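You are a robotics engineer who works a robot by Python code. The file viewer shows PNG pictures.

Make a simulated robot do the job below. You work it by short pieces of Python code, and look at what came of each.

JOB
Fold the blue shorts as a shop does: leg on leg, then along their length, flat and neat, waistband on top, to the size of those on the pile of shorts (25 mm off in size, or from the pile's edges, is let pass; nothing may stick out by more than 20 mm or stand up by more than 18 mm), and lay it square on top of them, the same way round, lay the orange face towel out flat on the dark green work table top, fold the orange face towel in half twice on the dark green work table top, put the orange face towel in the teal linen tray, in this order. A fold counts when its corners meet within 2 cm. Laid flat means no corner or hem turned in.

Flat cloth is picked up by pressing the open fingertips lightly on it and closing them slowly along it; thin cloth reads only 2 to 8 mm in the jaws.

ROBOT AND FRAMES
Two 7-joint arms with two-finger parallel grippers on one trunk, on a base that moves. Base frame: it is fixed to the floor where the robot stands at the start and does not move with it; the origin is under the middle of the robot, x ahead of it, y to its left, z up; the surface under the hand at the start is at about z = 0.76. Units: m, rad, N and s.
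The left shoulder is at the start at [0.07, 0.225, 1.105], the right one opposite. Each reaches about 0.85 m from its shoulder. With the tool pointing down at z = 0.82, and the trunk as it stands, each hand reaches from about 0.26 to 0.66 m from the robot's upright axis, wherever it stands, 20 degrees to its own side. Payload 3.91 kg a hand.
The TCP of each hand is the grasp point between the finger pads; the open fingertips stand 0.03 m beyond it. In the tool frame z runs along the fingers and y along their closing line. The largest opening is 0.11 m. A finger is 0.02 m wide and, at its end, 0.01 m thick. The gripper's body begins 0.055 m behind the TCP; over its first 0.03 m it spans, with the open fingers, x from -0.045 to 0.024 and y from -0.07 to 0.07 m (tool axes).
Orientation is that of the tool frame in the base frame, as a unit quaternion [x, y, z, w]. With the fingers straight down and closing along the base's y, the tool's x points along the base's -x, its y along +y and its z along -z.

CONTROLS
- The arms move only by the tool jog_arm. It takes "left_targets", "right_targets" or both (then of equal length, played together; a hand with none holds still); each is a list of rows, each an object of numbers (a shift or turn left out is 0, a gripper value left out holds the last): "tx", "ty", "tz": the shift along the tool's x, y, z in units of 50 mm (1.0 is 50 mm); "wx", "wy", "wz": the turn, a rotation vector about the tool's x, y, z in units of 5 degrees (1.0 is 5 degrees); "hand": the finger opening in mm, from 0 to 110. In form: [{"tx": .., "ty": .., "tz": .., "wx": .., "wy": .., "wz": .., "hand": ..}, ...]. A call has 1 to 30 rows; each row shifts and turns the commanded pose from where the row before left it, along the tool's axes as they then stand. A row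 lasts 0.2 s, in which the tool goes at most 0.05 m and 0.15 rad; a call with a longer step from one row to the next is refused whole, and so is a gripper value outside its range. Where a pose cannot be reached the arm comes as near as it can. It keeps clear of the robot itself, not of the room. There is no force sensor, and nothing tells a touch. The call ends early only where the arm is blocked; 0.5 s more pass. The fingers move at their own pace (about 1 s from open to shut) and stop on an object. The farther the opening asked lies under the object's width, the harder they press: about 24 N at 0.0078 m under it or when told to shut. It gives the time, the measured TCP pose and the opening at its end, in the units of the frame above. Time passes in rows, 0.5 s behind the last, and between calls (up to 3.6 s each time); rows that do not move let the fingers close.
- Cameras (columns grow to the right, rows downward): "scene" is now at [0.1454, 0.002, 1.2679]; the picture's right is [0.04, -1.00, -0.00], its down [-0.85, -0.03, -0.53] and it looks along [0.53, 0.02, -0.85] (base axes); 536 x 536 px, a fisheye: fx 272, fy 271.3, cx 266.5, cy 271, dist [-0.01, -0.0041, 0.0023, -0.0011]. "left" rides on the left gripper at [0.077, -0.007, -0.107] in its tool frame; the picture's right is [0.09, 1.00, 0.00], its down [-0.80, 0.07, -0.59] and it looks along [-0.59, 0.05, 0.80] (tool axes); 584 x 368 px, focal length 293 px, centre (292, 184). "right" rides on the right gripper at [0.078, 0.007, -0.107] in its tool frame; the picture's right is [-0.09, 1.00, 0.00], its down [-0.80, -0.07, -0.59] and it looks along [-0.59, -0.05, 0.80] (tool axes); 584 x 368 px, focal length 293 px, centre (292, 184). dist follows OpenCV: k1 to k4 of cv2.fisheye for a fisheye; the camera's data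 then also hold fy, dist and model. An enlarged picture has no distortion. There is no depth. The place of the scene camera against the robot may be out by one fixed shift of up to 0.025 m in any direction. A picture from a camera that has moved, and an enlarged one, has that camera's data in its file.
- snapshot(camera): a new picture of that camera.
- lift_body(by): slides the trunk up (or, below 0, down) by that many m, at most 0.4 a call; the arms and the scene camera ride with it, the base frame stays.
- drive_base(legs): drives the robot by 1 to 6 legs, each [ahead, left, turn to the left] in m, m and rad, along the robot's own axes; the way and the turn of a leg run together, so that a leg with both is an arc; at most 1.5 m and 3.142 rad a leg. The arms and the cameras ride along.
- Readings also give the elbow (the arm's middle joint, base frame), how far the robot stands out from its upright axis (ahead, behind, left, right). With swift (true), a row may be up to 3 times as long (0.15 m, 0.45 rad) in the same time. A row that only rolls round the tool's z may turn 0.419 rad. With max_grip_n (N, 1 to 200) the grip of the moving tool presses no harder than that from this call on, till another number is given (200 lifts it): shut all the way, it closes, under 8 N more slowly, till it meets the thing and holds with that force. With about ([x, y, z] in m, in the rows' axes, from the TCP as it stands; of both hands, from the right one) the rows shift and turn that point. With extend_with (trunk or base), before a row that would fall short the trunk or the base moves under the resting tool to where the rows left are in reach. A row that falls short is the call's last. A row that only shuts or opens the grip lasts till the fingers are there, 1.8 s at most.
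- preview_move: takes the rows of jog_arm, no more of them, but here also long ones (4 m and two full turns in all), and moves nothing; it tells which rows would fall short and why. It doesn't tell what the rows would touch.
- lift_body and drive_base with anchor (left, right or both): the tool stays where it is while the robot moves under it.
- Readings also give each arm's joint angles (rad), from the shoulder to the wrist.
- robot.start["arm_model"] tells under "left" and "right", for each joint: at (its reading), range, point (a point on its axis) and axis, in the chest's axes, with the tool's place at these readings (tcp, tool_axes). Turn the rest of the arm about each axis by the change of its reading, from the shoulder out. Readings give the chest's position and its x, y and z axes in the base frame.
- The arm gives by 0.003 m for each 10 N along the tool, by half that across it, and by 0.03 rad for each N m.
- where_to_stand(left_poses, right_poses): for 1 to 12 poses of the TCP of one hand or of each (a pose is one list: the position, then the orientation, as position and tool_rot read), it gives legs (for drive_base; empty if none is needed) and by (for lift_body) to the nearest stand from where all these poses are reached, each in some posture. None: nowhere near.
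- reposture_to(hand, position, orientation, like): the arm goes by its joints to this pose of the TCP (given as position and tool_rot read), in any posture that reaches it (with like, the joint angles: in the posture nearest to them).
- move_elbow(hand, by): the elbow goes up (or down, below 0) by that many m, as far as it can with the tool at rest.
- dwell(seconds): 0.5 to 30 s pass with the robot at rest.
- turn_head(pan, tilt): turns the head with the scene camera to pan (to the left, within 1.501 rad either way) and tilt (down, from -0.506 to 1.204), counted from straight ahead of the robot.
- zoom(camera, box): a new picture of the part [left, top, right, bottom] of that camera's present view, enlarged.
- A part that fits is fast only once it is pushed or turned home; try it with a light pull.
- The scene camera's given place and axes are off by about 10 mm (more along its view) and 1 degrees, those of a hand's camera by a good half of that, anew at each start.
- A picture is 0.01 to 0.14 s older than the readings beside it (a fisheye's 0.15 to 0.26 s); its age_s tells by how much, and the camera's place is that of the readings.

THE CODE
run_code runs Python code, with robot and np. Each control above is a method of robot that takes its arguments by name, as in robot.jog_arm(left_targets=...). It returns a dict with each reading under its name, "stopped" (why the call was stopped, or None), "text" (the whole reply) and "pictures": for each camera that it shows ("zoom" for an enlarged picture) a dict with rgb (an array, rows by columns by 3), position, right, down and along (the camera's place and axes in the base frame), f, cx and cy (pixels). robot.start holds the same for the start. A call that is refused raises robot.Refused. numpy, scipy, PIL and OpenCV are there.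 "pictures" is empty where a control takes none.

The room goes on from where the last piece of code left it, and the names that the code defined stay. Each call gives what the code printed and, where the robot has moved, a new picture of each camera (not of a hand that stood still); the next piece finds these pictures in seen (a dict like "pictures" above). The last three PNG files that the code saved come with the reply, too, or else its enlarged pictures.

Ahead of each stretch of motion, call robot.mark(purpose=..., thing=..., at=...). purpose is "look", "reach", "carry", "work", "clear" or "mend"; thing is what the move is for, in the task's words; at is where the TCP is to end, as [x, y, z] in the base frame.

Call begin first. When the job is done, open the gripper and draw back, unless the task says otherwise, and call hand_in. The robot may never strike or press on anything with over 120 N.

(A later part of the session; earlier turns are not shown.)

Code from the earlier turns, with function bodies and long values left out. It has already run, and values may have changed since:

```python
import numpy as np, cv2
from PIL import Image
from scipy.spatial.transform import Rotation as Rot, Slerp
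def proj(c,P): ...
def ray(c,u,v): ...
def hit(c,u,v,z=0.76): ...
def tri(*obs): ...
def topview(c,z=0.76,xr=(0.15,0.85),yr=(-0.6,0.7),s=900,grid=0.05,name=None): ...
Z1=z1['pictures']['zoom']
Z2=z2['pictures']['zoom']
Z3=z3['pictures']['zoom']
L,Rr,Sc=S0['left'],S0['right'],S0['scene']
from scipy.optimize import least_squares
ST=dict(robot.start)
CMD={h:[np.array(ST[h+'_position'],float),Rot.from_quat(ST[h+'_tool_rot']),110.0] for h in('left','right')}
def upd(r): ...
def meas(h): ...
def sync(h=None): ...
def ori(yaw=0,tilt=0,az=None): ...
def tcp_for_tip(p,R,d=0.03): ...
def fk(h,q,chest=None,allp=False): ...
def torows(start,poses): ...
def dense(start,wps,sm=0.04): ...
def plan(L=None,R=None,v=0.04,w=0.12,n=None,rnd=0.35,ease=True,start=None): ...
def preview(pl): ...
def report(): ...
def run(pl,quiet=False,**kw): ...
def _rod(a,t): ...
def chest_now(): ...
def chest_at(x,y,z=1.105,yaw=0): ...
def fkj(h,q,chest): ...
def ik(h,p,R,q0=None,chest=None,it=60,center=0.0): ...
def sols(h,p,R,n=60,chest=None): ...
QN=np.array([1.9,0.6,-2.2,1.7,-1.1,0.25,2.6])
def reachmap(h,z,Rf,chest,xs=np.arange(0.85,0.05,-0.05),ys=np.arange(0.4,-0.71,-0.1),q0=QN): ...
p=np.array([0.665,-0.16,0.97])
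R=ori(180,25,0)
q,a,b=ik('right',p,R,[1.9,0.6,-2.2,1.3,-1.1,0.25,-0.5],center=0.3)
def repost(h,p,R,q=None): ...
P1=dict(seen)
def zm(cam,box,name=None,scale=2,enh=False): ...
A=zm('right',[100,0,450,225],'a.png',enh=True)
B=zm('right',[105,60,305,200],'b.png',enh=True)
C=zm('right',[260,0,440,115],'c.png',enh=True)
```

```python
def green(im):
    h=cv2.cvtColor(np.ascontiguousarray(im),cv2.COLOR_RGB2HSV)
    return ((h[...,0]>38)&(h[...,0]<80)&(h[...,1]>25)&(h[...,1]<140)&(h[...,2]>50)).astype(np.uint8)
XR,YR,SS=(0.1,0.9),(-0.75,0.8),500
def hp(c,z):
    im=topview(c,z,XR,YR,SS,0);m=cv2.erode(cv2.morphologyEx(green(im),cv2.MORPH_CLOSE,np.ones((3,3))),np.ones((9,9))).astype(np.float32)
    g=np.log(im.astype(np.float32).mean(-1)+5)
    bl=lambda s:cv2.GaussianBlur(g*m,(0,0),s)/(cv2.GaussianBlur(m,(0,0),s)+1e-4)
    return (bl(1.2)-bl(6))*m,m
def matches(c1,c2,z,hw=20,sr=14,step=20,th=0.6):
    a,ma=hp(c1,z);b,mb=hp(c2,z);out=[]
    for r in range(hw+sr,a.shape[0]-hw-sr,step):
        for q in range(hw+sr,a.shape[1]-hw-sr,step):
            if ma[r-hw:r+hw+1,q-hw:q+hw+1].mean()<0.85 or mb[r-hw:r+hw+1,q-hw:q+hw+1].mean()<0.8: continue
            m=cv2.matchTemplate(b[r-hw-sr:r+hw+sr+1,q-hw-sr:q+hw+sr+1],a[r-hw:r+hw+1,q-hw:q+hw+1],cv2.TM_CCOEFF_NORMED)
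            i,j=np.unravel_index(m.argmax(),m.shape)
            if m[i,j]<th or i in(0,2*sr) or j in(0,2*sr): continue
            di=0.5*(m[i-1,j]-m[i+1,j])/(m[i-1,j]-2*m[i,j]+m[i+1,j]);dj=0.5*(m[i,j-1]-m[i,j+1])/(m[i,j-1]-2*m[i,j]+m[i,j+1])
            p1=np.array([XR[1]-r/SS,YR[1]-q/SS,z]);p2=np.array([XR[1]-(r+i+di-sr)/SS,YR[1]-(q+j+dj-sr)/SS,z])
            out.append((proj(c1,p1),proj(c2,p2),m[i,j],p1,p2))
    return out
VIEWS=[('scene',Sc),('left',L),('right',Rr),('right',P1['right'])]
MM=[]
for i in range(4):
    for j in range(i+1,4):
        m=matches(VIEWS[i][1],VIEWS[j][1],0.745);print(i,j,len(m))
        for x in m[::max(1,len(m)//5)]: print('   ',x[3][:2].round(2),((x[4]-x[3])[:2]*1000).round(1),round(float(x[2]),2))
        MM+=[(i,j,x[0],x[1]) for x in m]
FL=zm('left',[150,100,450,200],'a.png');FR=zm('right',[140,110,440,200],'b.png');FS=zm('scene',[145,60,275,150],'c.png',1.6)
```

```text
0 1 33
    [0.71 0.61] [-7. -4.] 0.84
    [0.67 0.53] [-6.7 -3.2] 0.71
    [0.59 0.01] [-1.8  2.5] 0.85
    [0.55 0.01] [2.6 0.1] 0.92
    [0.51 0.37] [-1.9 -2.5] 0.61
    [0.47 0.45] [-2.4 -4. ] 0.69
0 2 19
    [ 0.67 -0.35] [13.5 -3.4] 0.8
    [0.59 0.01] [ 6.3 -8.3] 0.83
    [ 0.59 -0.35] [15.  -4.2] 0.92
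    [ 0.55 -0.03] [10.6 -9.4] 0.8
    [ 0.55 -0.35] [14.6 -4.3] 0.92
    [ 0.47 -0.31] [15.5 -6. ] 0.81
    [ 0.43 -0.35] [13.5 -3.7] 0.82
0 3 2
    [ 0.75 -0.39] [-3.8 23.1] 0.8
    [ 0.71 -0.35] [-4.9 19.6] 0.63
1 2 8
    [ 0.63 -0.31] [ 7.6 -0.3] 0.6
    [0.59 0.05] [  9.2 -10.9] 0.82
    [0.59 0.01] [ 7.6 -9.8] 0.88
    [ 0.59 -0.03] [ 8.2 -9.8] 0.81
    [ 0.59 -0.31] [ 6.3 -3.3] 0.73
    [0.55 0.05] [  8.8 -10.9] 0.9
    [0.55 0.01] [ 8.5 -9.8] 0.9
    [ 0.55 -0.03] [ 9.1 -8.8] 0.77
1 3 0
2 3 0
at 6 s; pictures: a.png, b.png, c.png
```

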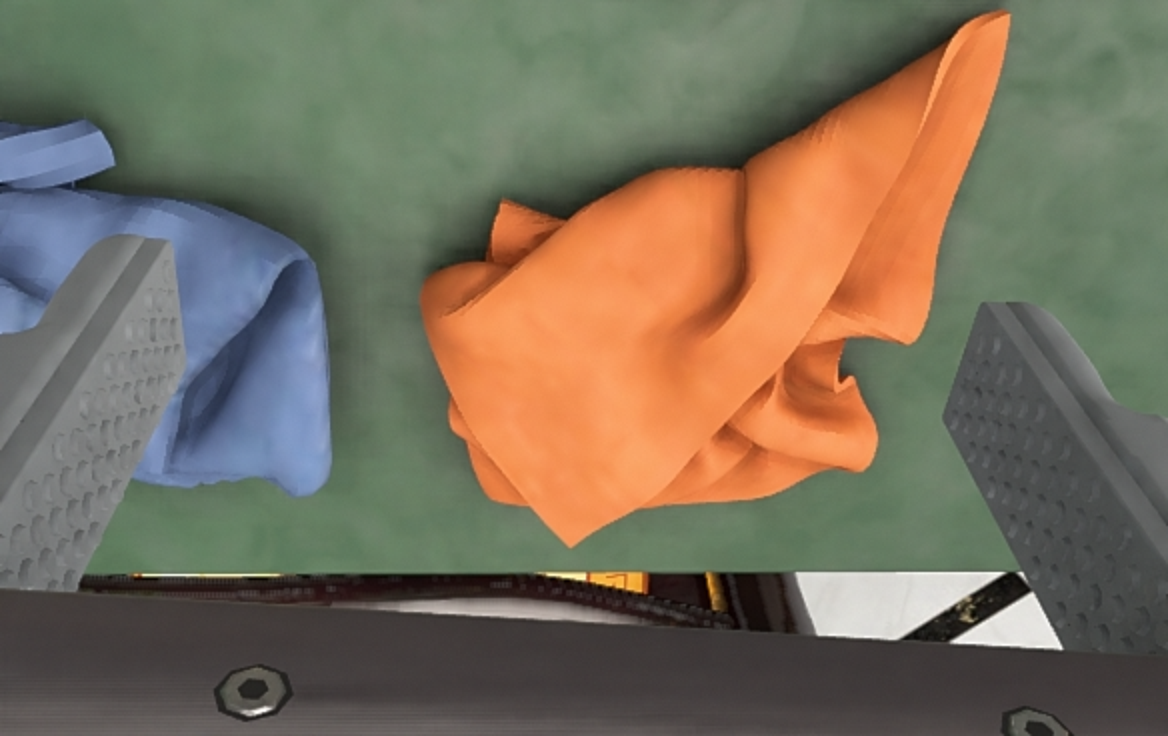

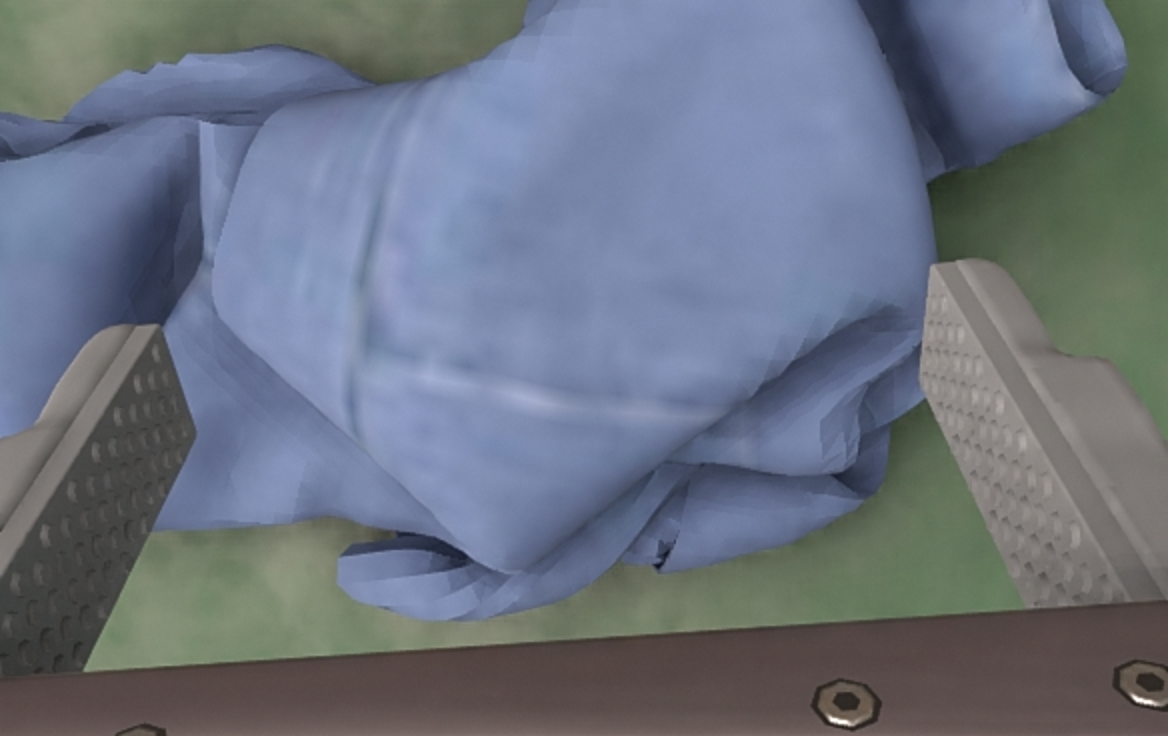

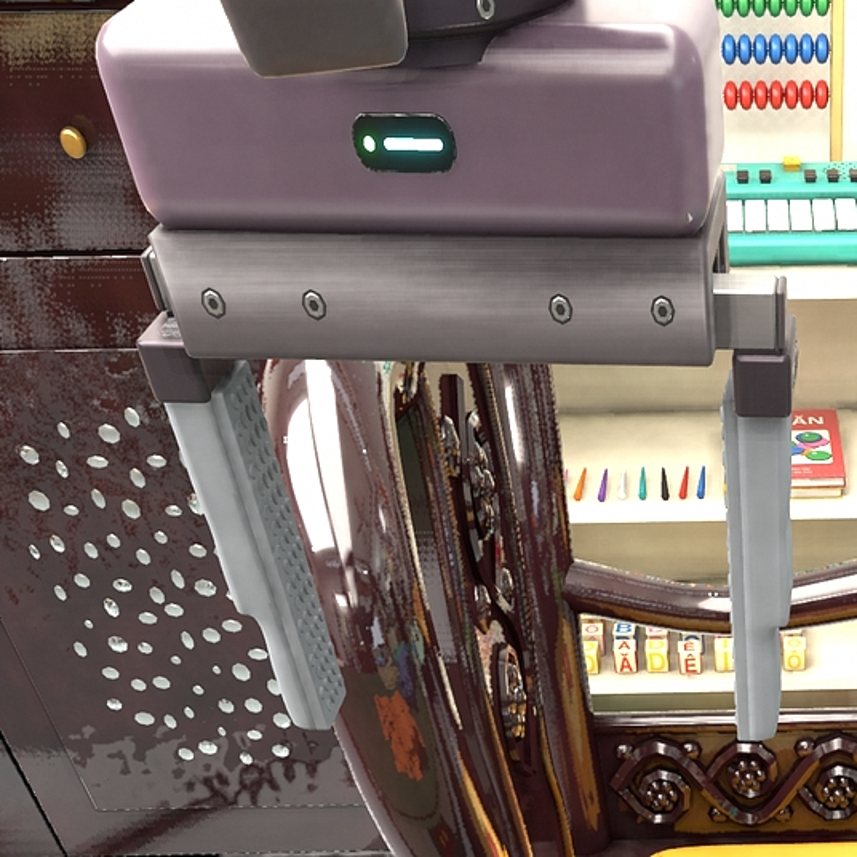

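```python
CAL={k:np.zeros(6) for k in('scene','left','right')}
def fix(c,name,cal=None):
    e=(CAL[name] if cal is None else cal);M=np.stack([c['right'],c['down'],c['along']],1)
    U,_,Vt=np.linalg.svd(M);M=U@Vt
    M2=M@Rot.from_rotvec(e[3:]).as_matrix();d=dict(c);d.update(position=c['position']+M@e[:3],right=M2[:,0],down=M2[:,1],along=M2[:,2]);return d
def strip(c): return {k:v for k,v in c.items() if k!='rgb'}
pL0=np.array(robot.start['left_position']);RL0=Rot.from_quat(robot.start['left_tool_rot']);pR1,RR1=meas('right');pL1,RL1=meas('left')
KNOWN=[]  # (camname,cam,uv,P)
g=0.0549
for uv,t in(((168,240),(.01,-g)),((187,368),(-.01,-g)),((981,303),(.01,g)),((943,418),(-.01,g))):
    KNOWN.append(('left',strip(FL),np.array(uv)/2-0.25,pL1+RL1.apply([*t,0.03])))
for uv,t in(((161,324),(.01,-g)),((196,433),(-.01,-g)),((931,264),(.01,g)),((920,387),(-.01,g))):
    KNOWN.append(('right',strip(FR),np.array(uv)/2-0.25,pR1+RR1.apply([*t,0.03])))
for uv,t in(((330,730),(.01,g)),((347,692),(-.01,g)),((738,740),(.01,-g))):
    KNOWN.append(('scene',strip(FS),np.array(uv)/1.6-0.2,pL1+RL1.apply([*t,0.03])))
for n,c,uv,P in KNOWN: print(n,uv.round(1),proj(c,P).round(1),c['f'])
PLANE=[((VIEWS[i][0],strip(VIEWS[i][1]),a),(VIEWS[j][0],strip(VIEWS[j][1]),b)) for i,j,a,b in MM]
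FREE=[[('scene',Z2,(355,42)),('left',L,(76,29)),('right',Rr,(364,131.5))],
 [('scene',Z3,(103,459)),('left',FL,(504,6))],
 [('scene',Z3,(385,139)),('left',FL,(285.5,274)),('right',Rr,(548,251.5))],
 [('scene',Z3,(434,354)),('left',FL,(251,99.5)),('right',Rr,(538,167))],
 [('scene',Z1,(439,234)),('left',L,(45,171)),('right',FR,(553,48))],
 [('scene',Z1,(283,403)),('right',FR,(330,286))]]
ZT=0.745;ZOBS=[]
def ba(verbose=True):
    global ZT
    names=('scene','left','right');sg={'scene':[.012,.012,.015,.012,.012,.012],'left':[.004]*3+[.007]*3,'right':[.004]*3+[.007]*3}
    def f(x):
        cal={n:x[6*i:6*i+6] for i,n in enumerate(names)};z=x[18];r=[];cache={}
        def F(n,c):
            if id(c) not in cache: cache[id(c)]=fix(c,n,cal[n])
            return cache[id(c)]
        for n in names: r+=list(cal[n]/np.array(sg[n]))
        for n,c,uv,P in KNOWN:
            cc=F(n,c);d=ray(cc,*uv);e=np.cross(d,P-cc['position']);r+=list(e/(0.002 if n=='scene' else 0.0008))
        for (n1,c1,u1),(n2,c2,u2) in PLANE:
            r+=list((hit(F(n1,c1),*u1,z)-hit(F(n2,c2),*u2,z))[:2]/0.003)
        for ob in FREE:
            A=np.zeros((3,3));b=np.zeros(3);ds=[]
            for n,c,uv in ob:
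                cc=F(n,c);d=ray(cc,*uv);M=np.eye(3)-np.outer(d,d);A+=M;b+=M@cc['position'];ds.append((d,cc['position']))
            p=np.linalg.solve(A,b)
            for d,o in ds: r+=list(np.cross(d,p-o)/0.0012)
        for zz,s in ZOBS: r.append((z-zz)/s)
        return np.array(r)
    s=least_squares(f,np.r_[CAL['scene'],CAL['left'],CAL['right'],ZT],loss='soft_l1',x_scale=0.01,max_nfev=25)
    for i,n in enumerate(names): CAL[n]=s.x[6*i:6*i+6];print(n,(CAL[n][:3]*1000).round(1),np.degrees(CAL[n][3:]).round(2))
    ZT=s.x[18];cov=np.linalg.inv(s.jac.T@s.jac);print('ZT',ZT,'+-',np.sqrt(cov[18,18]),'rms',np.sqrt((s.fun**2).mean()))
ba()
for ob in FREE: print(tri(*[(fix(c,n),*uv) for n,c,uv in ob]))
```

```text
left [ 83.8 119.8] [ 72.  128.8] 570.1
left [ 93.2 183.8] [ 80.9 195. ] 570.1
left [490.2 151.2] [485.9 162.3] 570.1
left [471.2 208.8] [464.8 223.8] 570.1
right [ 80.2 161.8] [ 93.6 159.4] 570.1
right [ 97.8 216.2] [114.1 220. ] 570.1
right [465.2 131.8] [504.4 126.4] 570.1
right [459.8 193.2] [495.4 191.6] 570.1
scene [206. 456.] [200.1 434.6] 793.3
scene [216.7 432.3] [210.9 410.7] 793.3
scene [461.  462.3] [453.3 440. ] 793.3
scene [ -2.  -11.5   1.8] [-0.23  0.01 -0.34]
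left [-3.2  4.1 -2.9] [0.19 0.17 0.5 ]
right [ 4.6  2.8 -9.8] [0.75 0.89 0.14]
ZT 0.759029253739475 +- 0.003578840338852724 rms 0.6071577889340698
(array([ 0.5165, -0.2004,  0.7815]), array([0.0021, 0.0013, 0.001 ]))
(array([0.5215, 0.2683, 0.759 ]), array([0.0009, 0.0009]))
(array([0.7526, 0.1196, 0.8137]), array([0.0022, 0.0012, 0.0011]))
(array([0.6085, 0.0783, 0.7655]), array([0.002 , 0.0009, 0.0012]))
(array([ 0.7181, -0.2883,  0.83  ]), array([0.0027, 0.0023, 0.002 ]))
(array([ 0.5944, -0.1749,  0.7709]), array([0.0015, 0.0015]))
at 6 s; pictures: none, as the robot has not moved
```

```python
ZOBS=[(0.76,0.003)];ba()
Zs=robot.zoom(camera='scene',box=[265,160,385,240])['pictures']['zoom']
Image.fromarray(Zs['rgb']).resize((1072,1072),Image.BICUBIC).save('a.png')
Af=fix(A,'right');Cf=fix(C,'right');Bf=fix(B,'right')
print('T',tri((fix(Z1,'scene'),205,258),(Af,222,247)))
for z in(0.765,0.78,0.80): print(z,'corner',hit(Cf,80,71,z).round(3),'edge end',hit(Cf,50,214,z).round(3),'seam end',hit(Cf,145,77,z).round(3))
for z in(0.80,0.82,0.84): print(z,'lobe edge',hit(Af,290,108,z).round(3),hit(Af,340,42,z).round(3),'wb',hit(Af,205,145,z).round(3),hit(Af,162,215,z).round(3))
print('table edge',hit(Af,0,36,ZT).round(3),hit(Af,190,0,ZT).round(3))
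topview(Af,0.77,(0.55,0.85),(-0.35,0.05),2500,0.05,'b.png');
```

```text
scene [ -2.1 -11.6   2. ] [-0.22  0.03 -0.34]
left [-3.1  4.1 -2.9] [0.19 0.15 0.49]
right [ 4.4  2.8 -9.8] [0.72 0.93 0.14]
ZT 0.7595975426491425 +- 0.0023153662641711426 rms 0.6063060005202507
T (array([ 0.6716, -0.108 ,  0.8392]), array([0.0005, 0.0005]))
0.765 corner [ 0.802 -0.162  0.765] edge end [ 0.757 -0.148  0.765] seam end [ 0.798 -0.184  0.765]
0.78 corner [ 0.797 -0.163  0.78 ] edge end [ 0.754 -0.149  0.78 ] seam end [ 0.793 -0.184  0.78 ]
0.8 corner [ 0.79  -0.163  0.8  ] edge end [ 0.75 -0.15  0.8 ] seam end [ 0.787 -0.183  0.8  ]
0.8 lobe edge [ 0.751 -0.15   0.8  ] [ 0.785 -0.183  0.8  ] wb [ 0.733 -0.095  0.8  ] [ 0.693 -0.062  0.8  ]
0.82 lobe edge [ 0.747 -0.151  0.82 ] [ 0.779 -0.182  0.82 ] wb [ 0.73 -0.1   0.82] [ 0.692 -0.069  0.82 ]
0.84 lobe edge [ 0.743 -0.153  0.84 ] [ 0.773 -0.181  0.84 ] wb [ 0.727 -0.105  0.84 ] [ 0.692 -0.076  0.84 ]
table edge [0.821 0.047 0.76 ] [ 0.832 -0.086  0.76 ]
at 6 s; pictures: a.png, b.png
```

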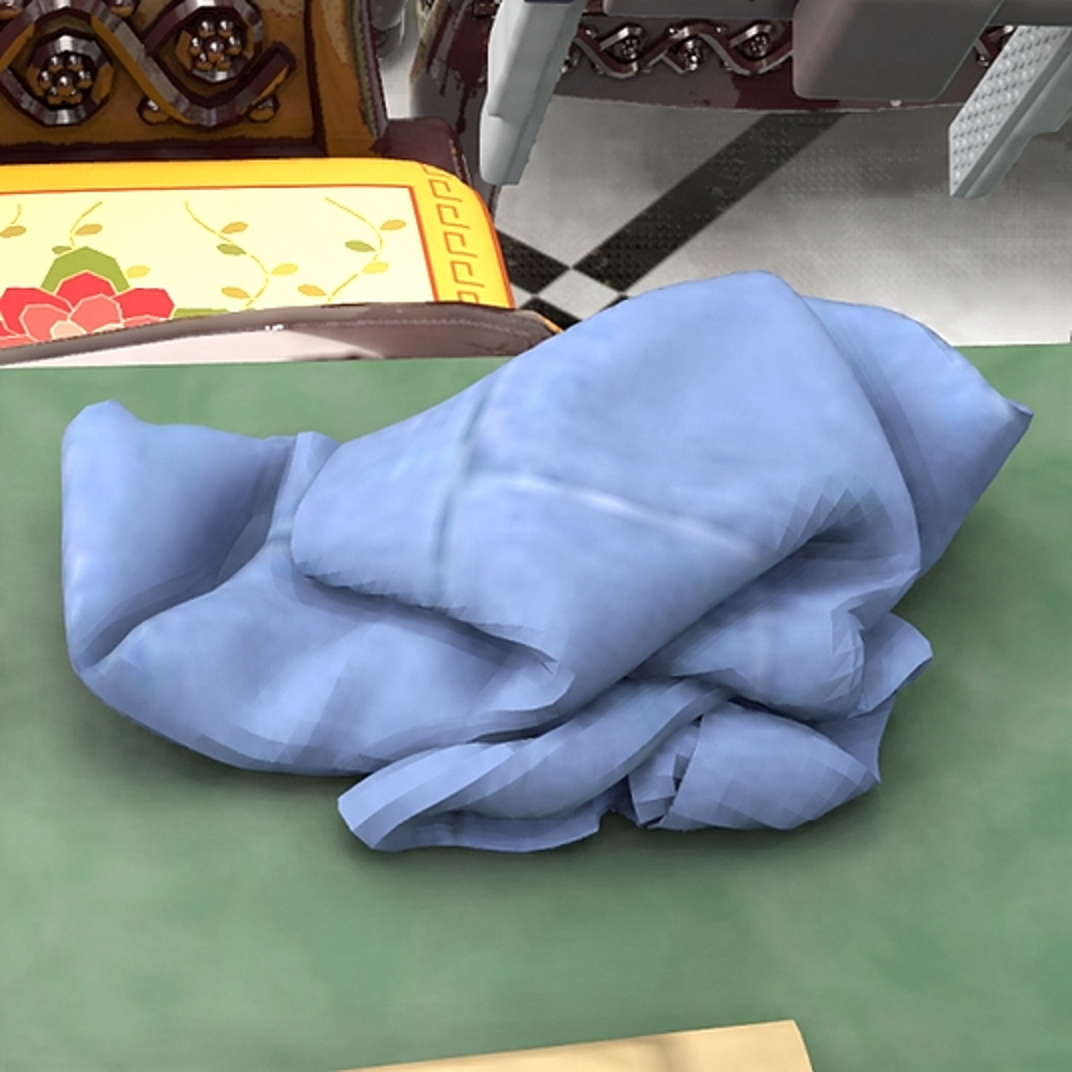

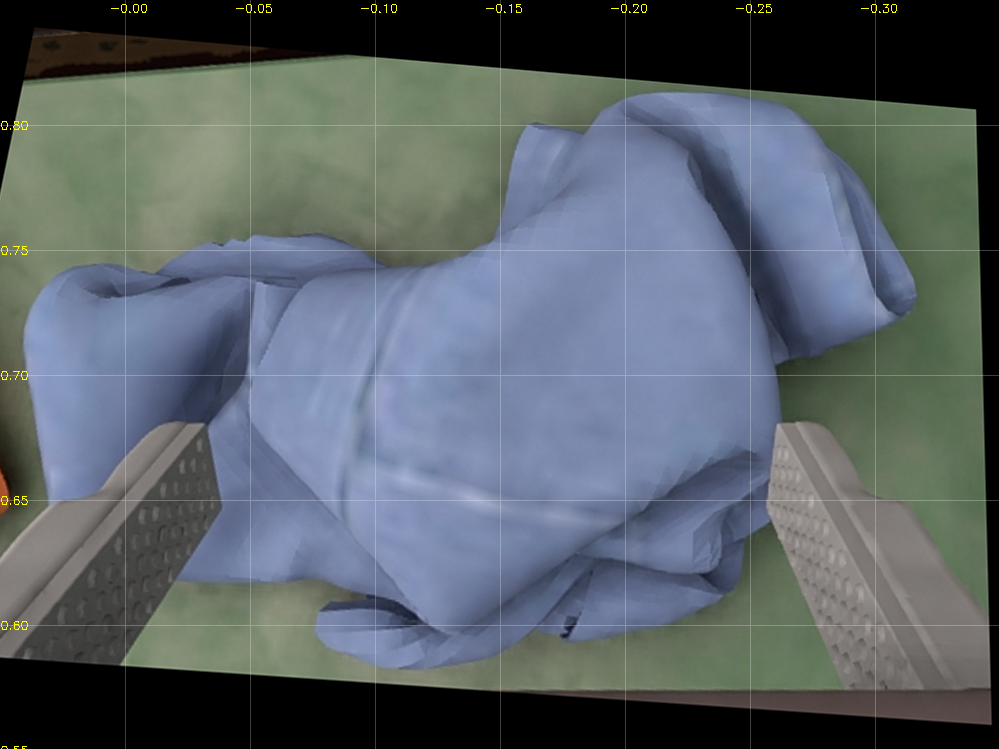

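```python
Ta=zm('scene',[298,205,352,245],'a.png',1.7,True)
Tb=zm('right',[215,170,325,230],'b.png',2,True)
Tc=zm('left',[85,70,195,135],'c.png',2,True)
```

```text
at 6 s; pictures: a.png, b.png, c.png
```

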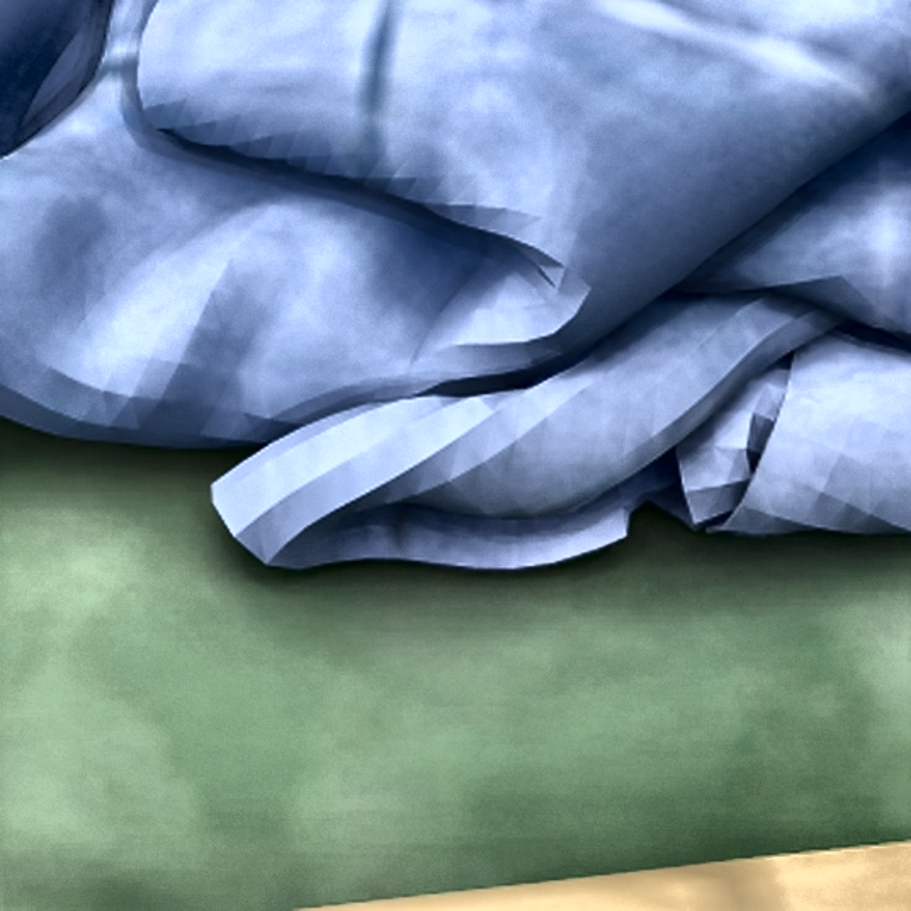

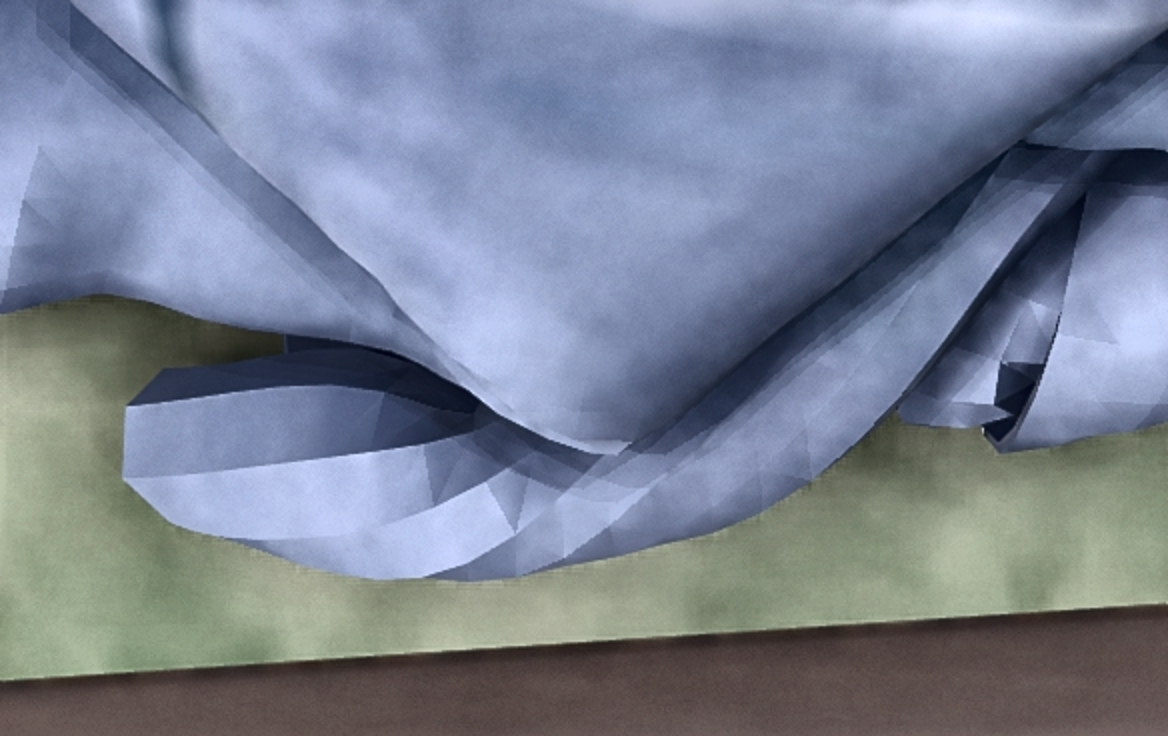

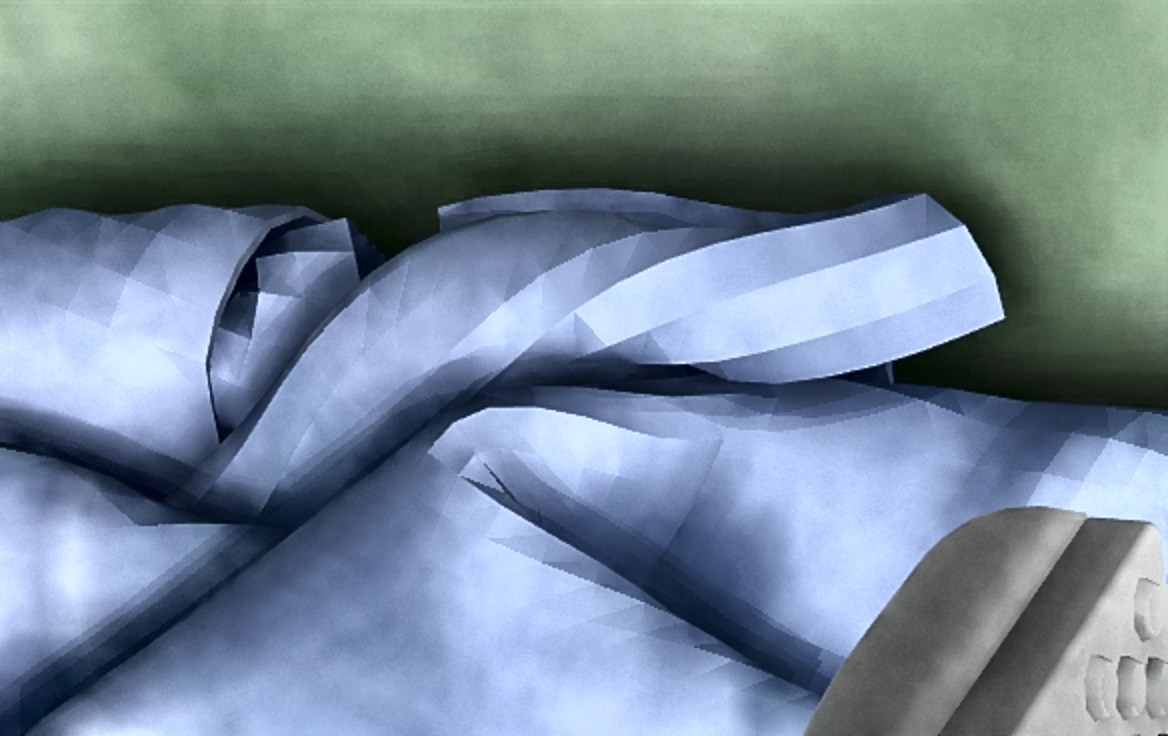

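```python
Ua=zm('scene',[266,170,316,220],'a.png',1.7,True)
Ub=zm('right',[110,65,230,150],'b.png',2,True)
Uc=zm('left',[165,100,275,195],'c.png',2,True)
```

```text
at 6 s; pictures: a.png, b.png, c.png
```

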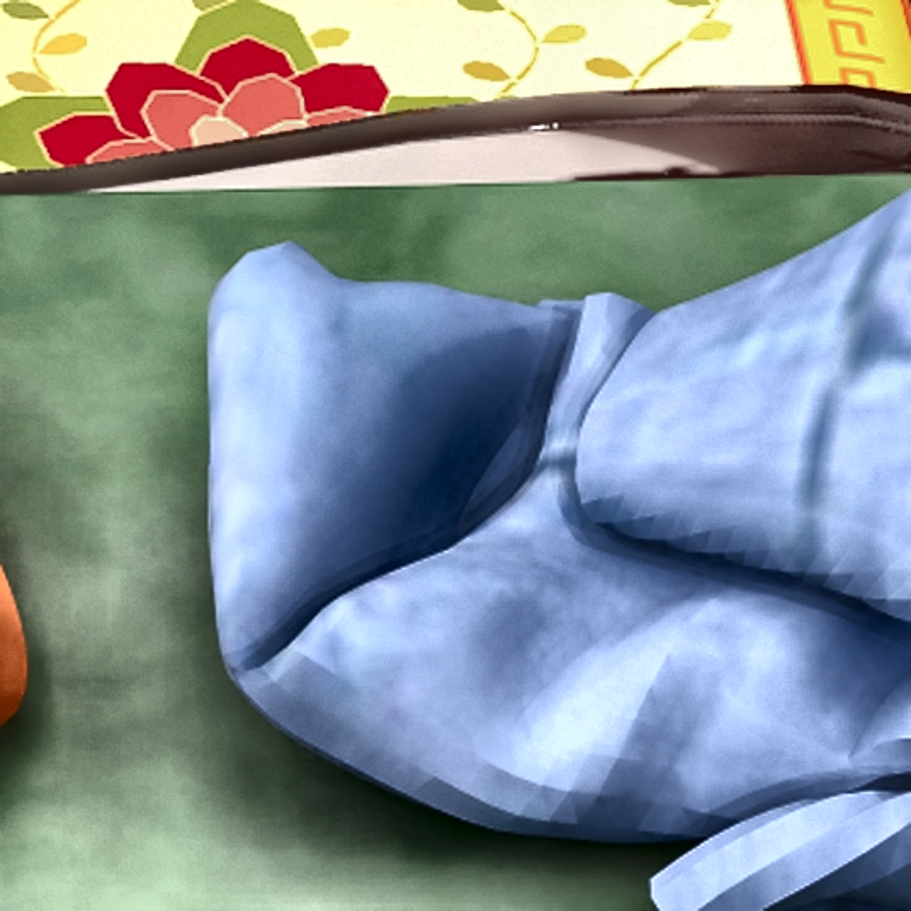

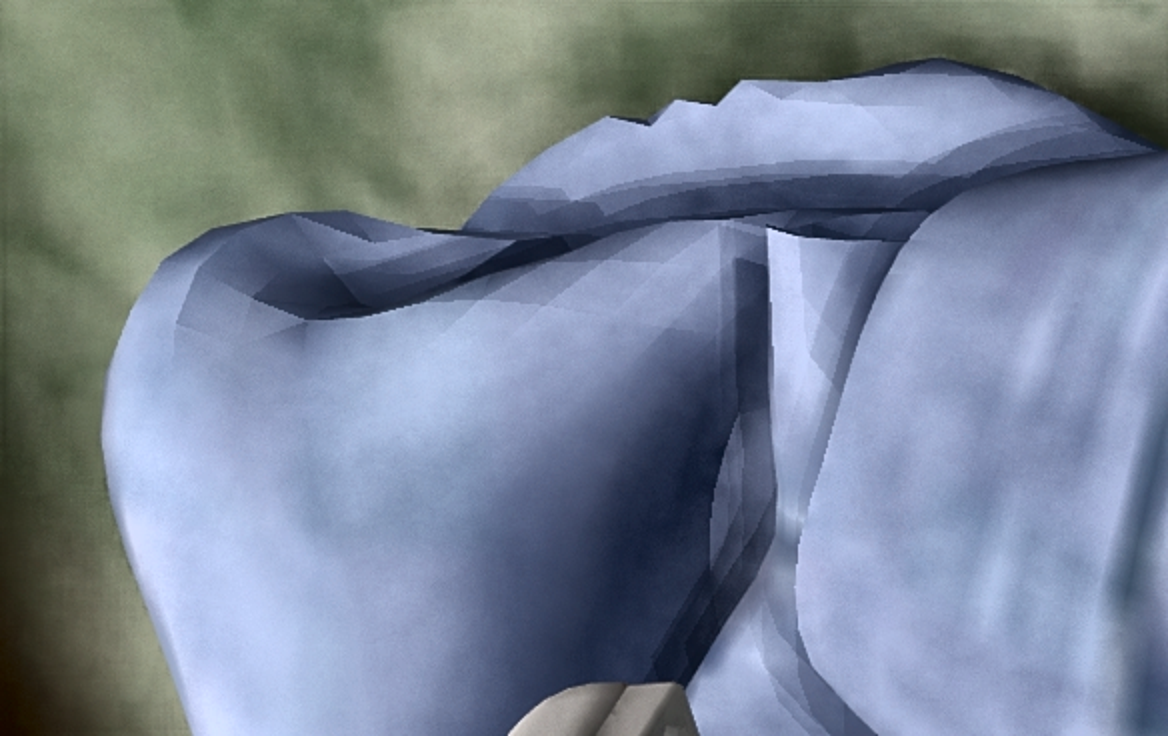

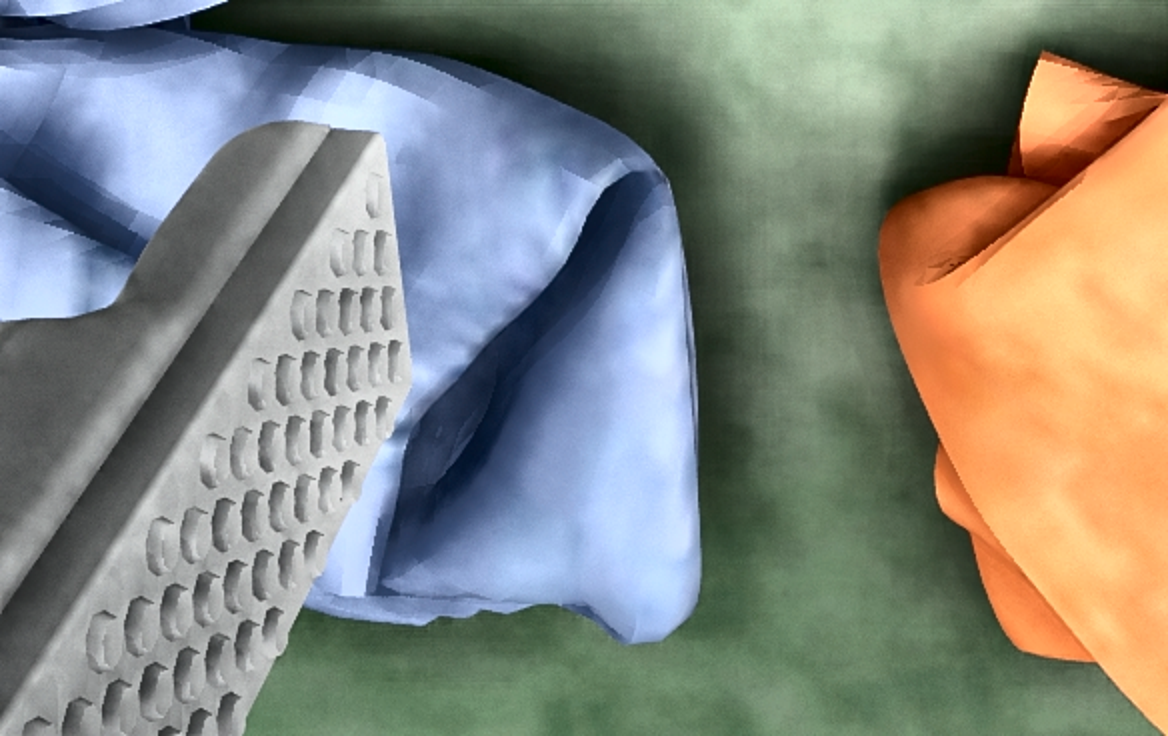

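```python
f=lambda c,n:fix(c,n)
ua,ub,uc=f(Ua,'scene'),f(Ub,'right'),f(Uc,'left');ta,tb,tc=f(Ta,'scene'),f(Tb,'right'),f(Tc,'left')
print('ridge end',tri((ua,588/1.7,294/1.7),(ub,384,114.5),(uc,184,298)))
print('ridge groove',tri((ua,558/1.7,462/1.7),(ub,395,280),(uc,199,216)))
print('nose',tri((ua,580/1.7,450/1.7),(ub,400,290)))
print('groove near',tri((ta,375/1.7,150/1.7),(tb,92,47)))
print('apex',tri((ta,588/1.7,295/1.7),(tb,312,222),(tc,215,226)))
print('tab',tri((ta,237/1.7,533/1.7),(tb,87,261),(tc,482,113)),tri((ta,213/1.7,485/1.7),(tb,63,202),(tc,501,159)))
print('groove far',tri((ua,880/1.7,235/1.7),(Af,240,150)))
for yaw in(90,-90):
  for tilt in(5,10,15):
    R=ori(yaw,tilt,0);p=tcp_for_tip([0.695,-0.10,0.812],R);q,a,b=ik('right',p,R);print(yaw,tilt,p.round(3),q.round(2),round(a,4),round(b,3))
```

```text
ridge end (array([ 0.7326, -0.0652,  0.8035]), array([0.0017, 0.0008, 0.001 ]))
ridge groove (array([ 0.6953, -0.0584,  0.7923]), array([0.0026, 0.0009, 0.0022]))
nose (array([ 0.6914, -0.0629,  0.7995]), array([0.0019, 0.0019]))
groove near (array([ 0.6463, -0.1025,  0.8183]), array([0.0026, 0.0026]))
apex (array([ 0.6101, -0.1401,  0.819 ]), array([0.0015, 0.0011, 0.0011]))
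tab (array([ 0.5915, -0.082 ,  0.7706]), array([0.0011, 0.0005, 0.0007])) (array([ 0.6052, -0.0783,  0.7693]), array([0.0012, 0.001 , 0.0005]))
groove far (array([ 0.725 , -0.1215,  0.8256]), array([0.0004, 0.0004]))
90 5 [ 0.692 -0.1    0.842] [ 1.68 -0.19 -2.55  0.37 -1.09  0.89  0.79] 0.0013 0.004
90 10 [ 0.69  -0.1    0.842] [ 1.61 -0.08 -1.82  0.33 -1.36  0.18  0.45] 0.0001 0.0
90 15 [ 0.687 -0.1    0.841] [ 1.62  0.12 -1.73  0.72 -1.29 -0.01  0.61] 0.0001 0.0
-90 5 [ 0.692 -0.1    0.842] [ 1.68 -0.19 -2.55  0.37 -1.09  0.89 -2.35] 0.0013 0.004
-90 10 [ 0.69  -0.1    0.842] [ 1.8  -0.04 -2.4   0.72 -0.99  0.63 -2.21] 0.0001 0.0
-90 15 [ 0.687 -0.1    0.841] [ 1.84  0.06 -2.32  0.91 -0.94  0.44 -2.14] 0.0 0.0
at 6 s; pictures: none, as the robot has not moved
```

```python
def mark(purpose,thing,at): robot.mark(purpose=purpose,thing=thing,at=[round(float(x),3) for x in at])
def grip(g,hands,n=6):
    return {h:[(CMD[h][0],CMD[h][1],CMD[h][2]+((g[h] if isinstance(g,dict) else g)-CMD[h][2])*(i+1)/n) for i in range(n)] for h in hands}
def cat(*pls):
    return {h:sum([p[h] for p in pls],[]) for h in pls[0]}
def endof(pl):
    s={h:list(CMD[h]) for h in CMD}
    for h,o in pl.items(): s[h]=list(o[-1])
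    return s
def then_grip(pl,g,n=6,hold=0):
    out={}
    for h,o in pl.items():
        p,R,g0=o[-1];g1=g.get(h,g0) if isinstance(g,dict) else g
        out[h]=o+[(p,R,g0+(g1-g0)*(i+1)/n) for i in range(n)]+[(p,R,g1)]*hold
    return out
R=ori(90,14,0);p=tcp_for_tip([0.690,-0.099,0.809],R)
pl=plan(R=[(p-R.apply([0,0,0.06]),R,98),(p,R,98)],v=[0.04,0.02])
preview(pl)
mark('reach','blue shorts',p)
r=run(then_grip(pl,0,7,1))
```

```text
18 rows: every row is in reach
left [0.5026 0.0934 1.112 ] err [-1.2  1.8  0.8] rot err 0.1 open 0.1098 q [ 2.55  0.17 -2.21  1.37 -1.47  1.    2.49]
right [ 0.6821 -0.0989  0.8378] err [-0.6  0.1 -0.3] rot err 0.1 open 0.0063 q [ 1.71  0.13 -1.96  0.83 -1.2   0.18  0.76]
t 19.4 base [-0.0007, 0.0016, -0.0] chest [0.0052, 0.0005, 1.1025]
at 19 s; pictures: scene, right
```

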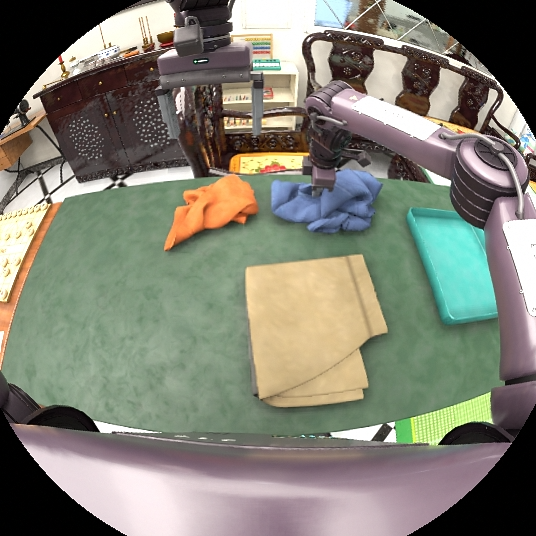

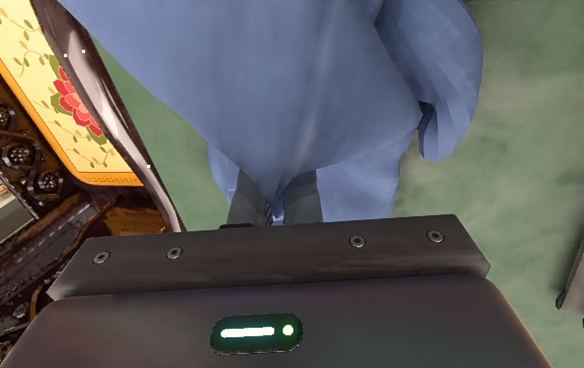

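```python
def track(h,poses,q0=None,chest=None,verbose=True,center=0.1):
    q=np.array(ST[h+'_joint angles'] if q0 is None else q0,float);bad=[]
    for i,(p,R,g) in enumerate(poses):
        q2,a,b=ik(h,p,R,q,chest,center=center)
        if a>0.002 or b>0.02: bad.append((i,round(a,3),round(b,2)))
        q=q2
    if verbose: print(h,'end q',q.round(2),'bad',bad[:3],len(bad))
    return q,bad
plR=plan(R=[([0.66,-0.11,0.95],ori(90,16,0),0),([0.60,-0.11,1.13],ori(90,28,0),0)],v=0.03);track('right',plR['right']);preview(plR)
for az in(-45,-60,-75):
  for tilt in(60,80):
    R=ori(180+az,tilt,az);S=sols('left',[0.50,0.20,0.98],R,25);print(az,tilt,[q.round(1).tolist() for q in S])
```

```text
right end q [ 2.42  0.34 -2.02  1.39 -1.31  0.39  1.03] bad [] 0
12 rows: every row is in reach
-45 60 [[-0.3, 1.7, 0.3, 2.2, -0.4, 0.1, -1.5], [2.4, 1.5, -2.4, 2.2, -0.5, 0.1, -1.6], [0.3, 1.4, -0.2, 2.2, -0.7, 0.0, -1.7], [-1.1, 1.6, 1.2, 2.2, -0.5, 0.1, -1.6], [-0.2, 2.3, -0.2, 2.2, 0.3, 0.1, -1.3], [1.4, 1.5, -1.4, 2.2, -0.6, 0.1, -1.6]]
-45 80 [[-0.3, 1.1, 0.2, 2.2, -0.5, 0.1, -2.0], [1.9, 1.6, -2.2, 2.2, 0.0, 0.1, -1.8], [-0.5, 2.4, -0.3, 2.2, 1.0, -0.0, -1.4], [0.1, 1.7, -0.5, 2.2, 0.2, 0.1, -1.7], [0.7, 1.6, -1.0, 2.2, 0.1, 0.1, -1.8], [0.2, 0.2, 0.5, 2.1, -1.4, -0.2, -2.3], [-1.0, 1.5, 0.7, 2.2, -0.0, 0.1, -1.8]]
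-60 60 [[2.2, 1.5, -2.2, 2.1, -0.5, 0.4, -1.8], [0.5, 1.2, -0.2, 2.0, -1.0, 0.3, -1.9], [1.7, 1.5, -1.6, 2.1, -0.6, 0.4, -1.8], [-0.4, 2.5, -0.2, 2.1, 0.7, 0.4, -1.3], [-0.3, 1.9, 0.2, 2.1, -0.2, 0.4, -1.6], [-0.8, 1.7, 0.7, 2.1, -0.5, 0.4, -1.7]]
-60 80 [[-0.9, 1.6, 0.7, 2.1, -0.0, 0.5, -1.8], [-0.5, 2.2, -0.2, 2.0, 0.8, 0.4, -1.5], [1.1, 1.6, -1.3, 2.1, -0.1, 0.5, -1.8], [-0.1, 1.4, -0.1, 2.1, -0.3, 0.5, -1.9], [0.1, 0.8, 0.2, 2.0, -1.1, 0.3, -2.2], [1.9, 1.5, -2.2, 2.1, -0.0, 0.5, -1.8]]
-75 60 [[-0.5, 2.5, -0.2, 1.9, 0.8, 0.6, -1.3], [1.9, 1.4, -1.9, 1.9, -0.6, 0.7, -2.0], [-0.7, 1.9, 0.6, 1.9, -0.4, 0.7, -1.8], [-0.4, 2.2, 0.1, 1.9, 0.3, 0.7, -1.5], [1.1, 1.3, -1.0, 1.9, -0.9, 0.6, -2.1], [2.4, 1.3, -2.5, 1.9, -0.4, 0.7, -1.8]]
-75 80 [[-0.7, 1.9, 0.3, 1.9, 0.4, 0.8, -1.6], [1.7, 1.4, -2.0, 1.9, -0.1, 0.8, -1.8], [2.2, 1.4, -2.5, 1.9, 0.1, 0.8, -1.7], [0.5, 1.3, -0.5, 1.9, -0.5, 0.8, -2.1], [-0.7, 2.3, -0.1, 1.8, 1.0, 0.6, -1.3], [0.3, 1.0, -0.1, 1.8, -1.1, 0.6, -2.3], [1.0, 1.4, -1.1, 1.9, -0.3, 0.8, -1.9]]
at 19 s; pictures: scene
```

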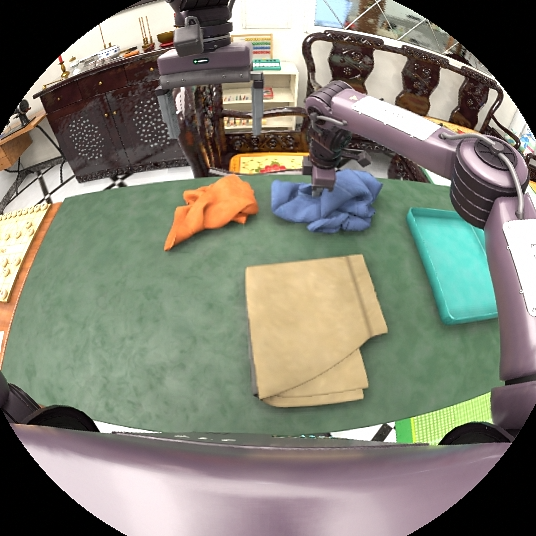

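```python
def body(by,anchor=None):
    before={h:meas(h) for h in CMD}
    r=upd(robot.lift_body(by=float(by),**({'anchor':anchor} if anchor else {})))
    for h in CMD:
        if anchor not in(h,'both'): CMD[h][0]=CMD[h][0]+meas(h)[0]-before[h][0]
    if r['stopped']: print('STOPPED',r['stopped'])
    return r
mark('carry','blue shorts',[0.60,-0.11,1.38])
run(plR,quiet=True);body(0.25);report()
```

```text
left [0.5049 0.0928 1.3616] err [-0.9  1.5  0.7] rot err 0.1 open 0.1098 q [ 2.54  0.18 -2.21  1.38 -1.46  1.    2.5 ]
right [ 0.6016 -0.1104  1.3797] err [ 1.5 -0.8  1.2] rot err 0.3 open 0.0063 q [ 2.45  0.34 -2.05  1.42 -1.29  0.41  1.05]
t 26.1 base [-0.0007, 0.0016, -0.0] chest [0.0067, -0.0002, 1.354]
at 26 s; pictures: scene, right, left
```

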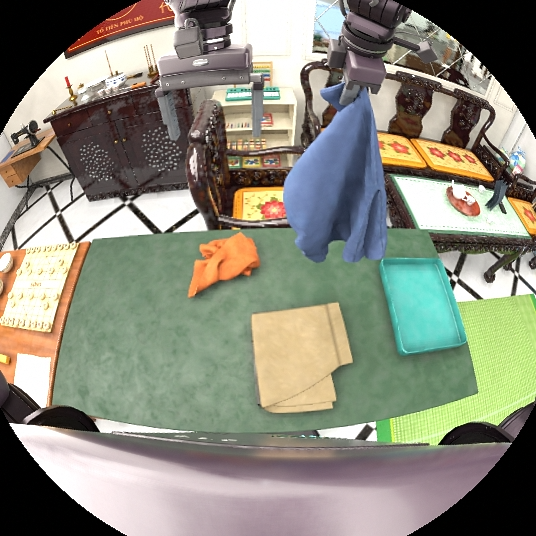

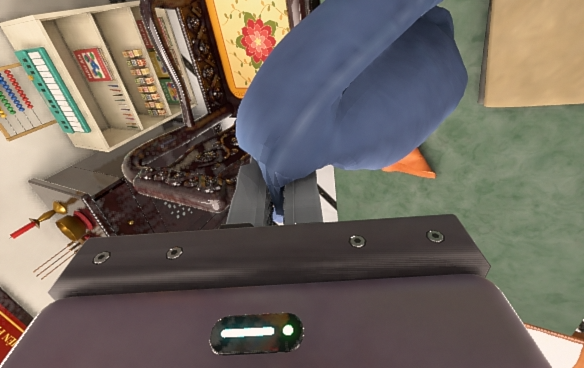

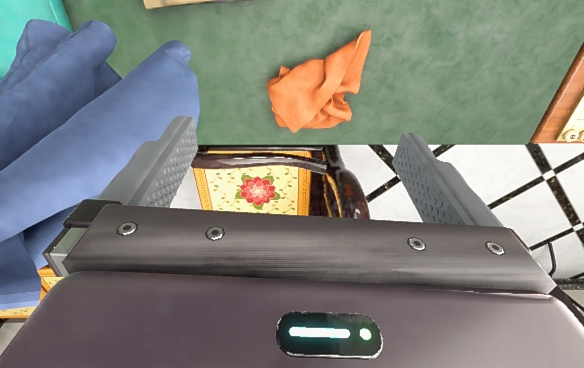

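```python
P2=dict(seen)
Ha=zm('scene',[250,70,430,270],'a.png',2,True)
Hb=zm('scene',[290,75,390,175],'b.png',2,True)
Hc=zm('left',[0,0,300,330],'c.png',2,True)
```

```text
at 28 s; pictures: a.png, b.png, c.png
```

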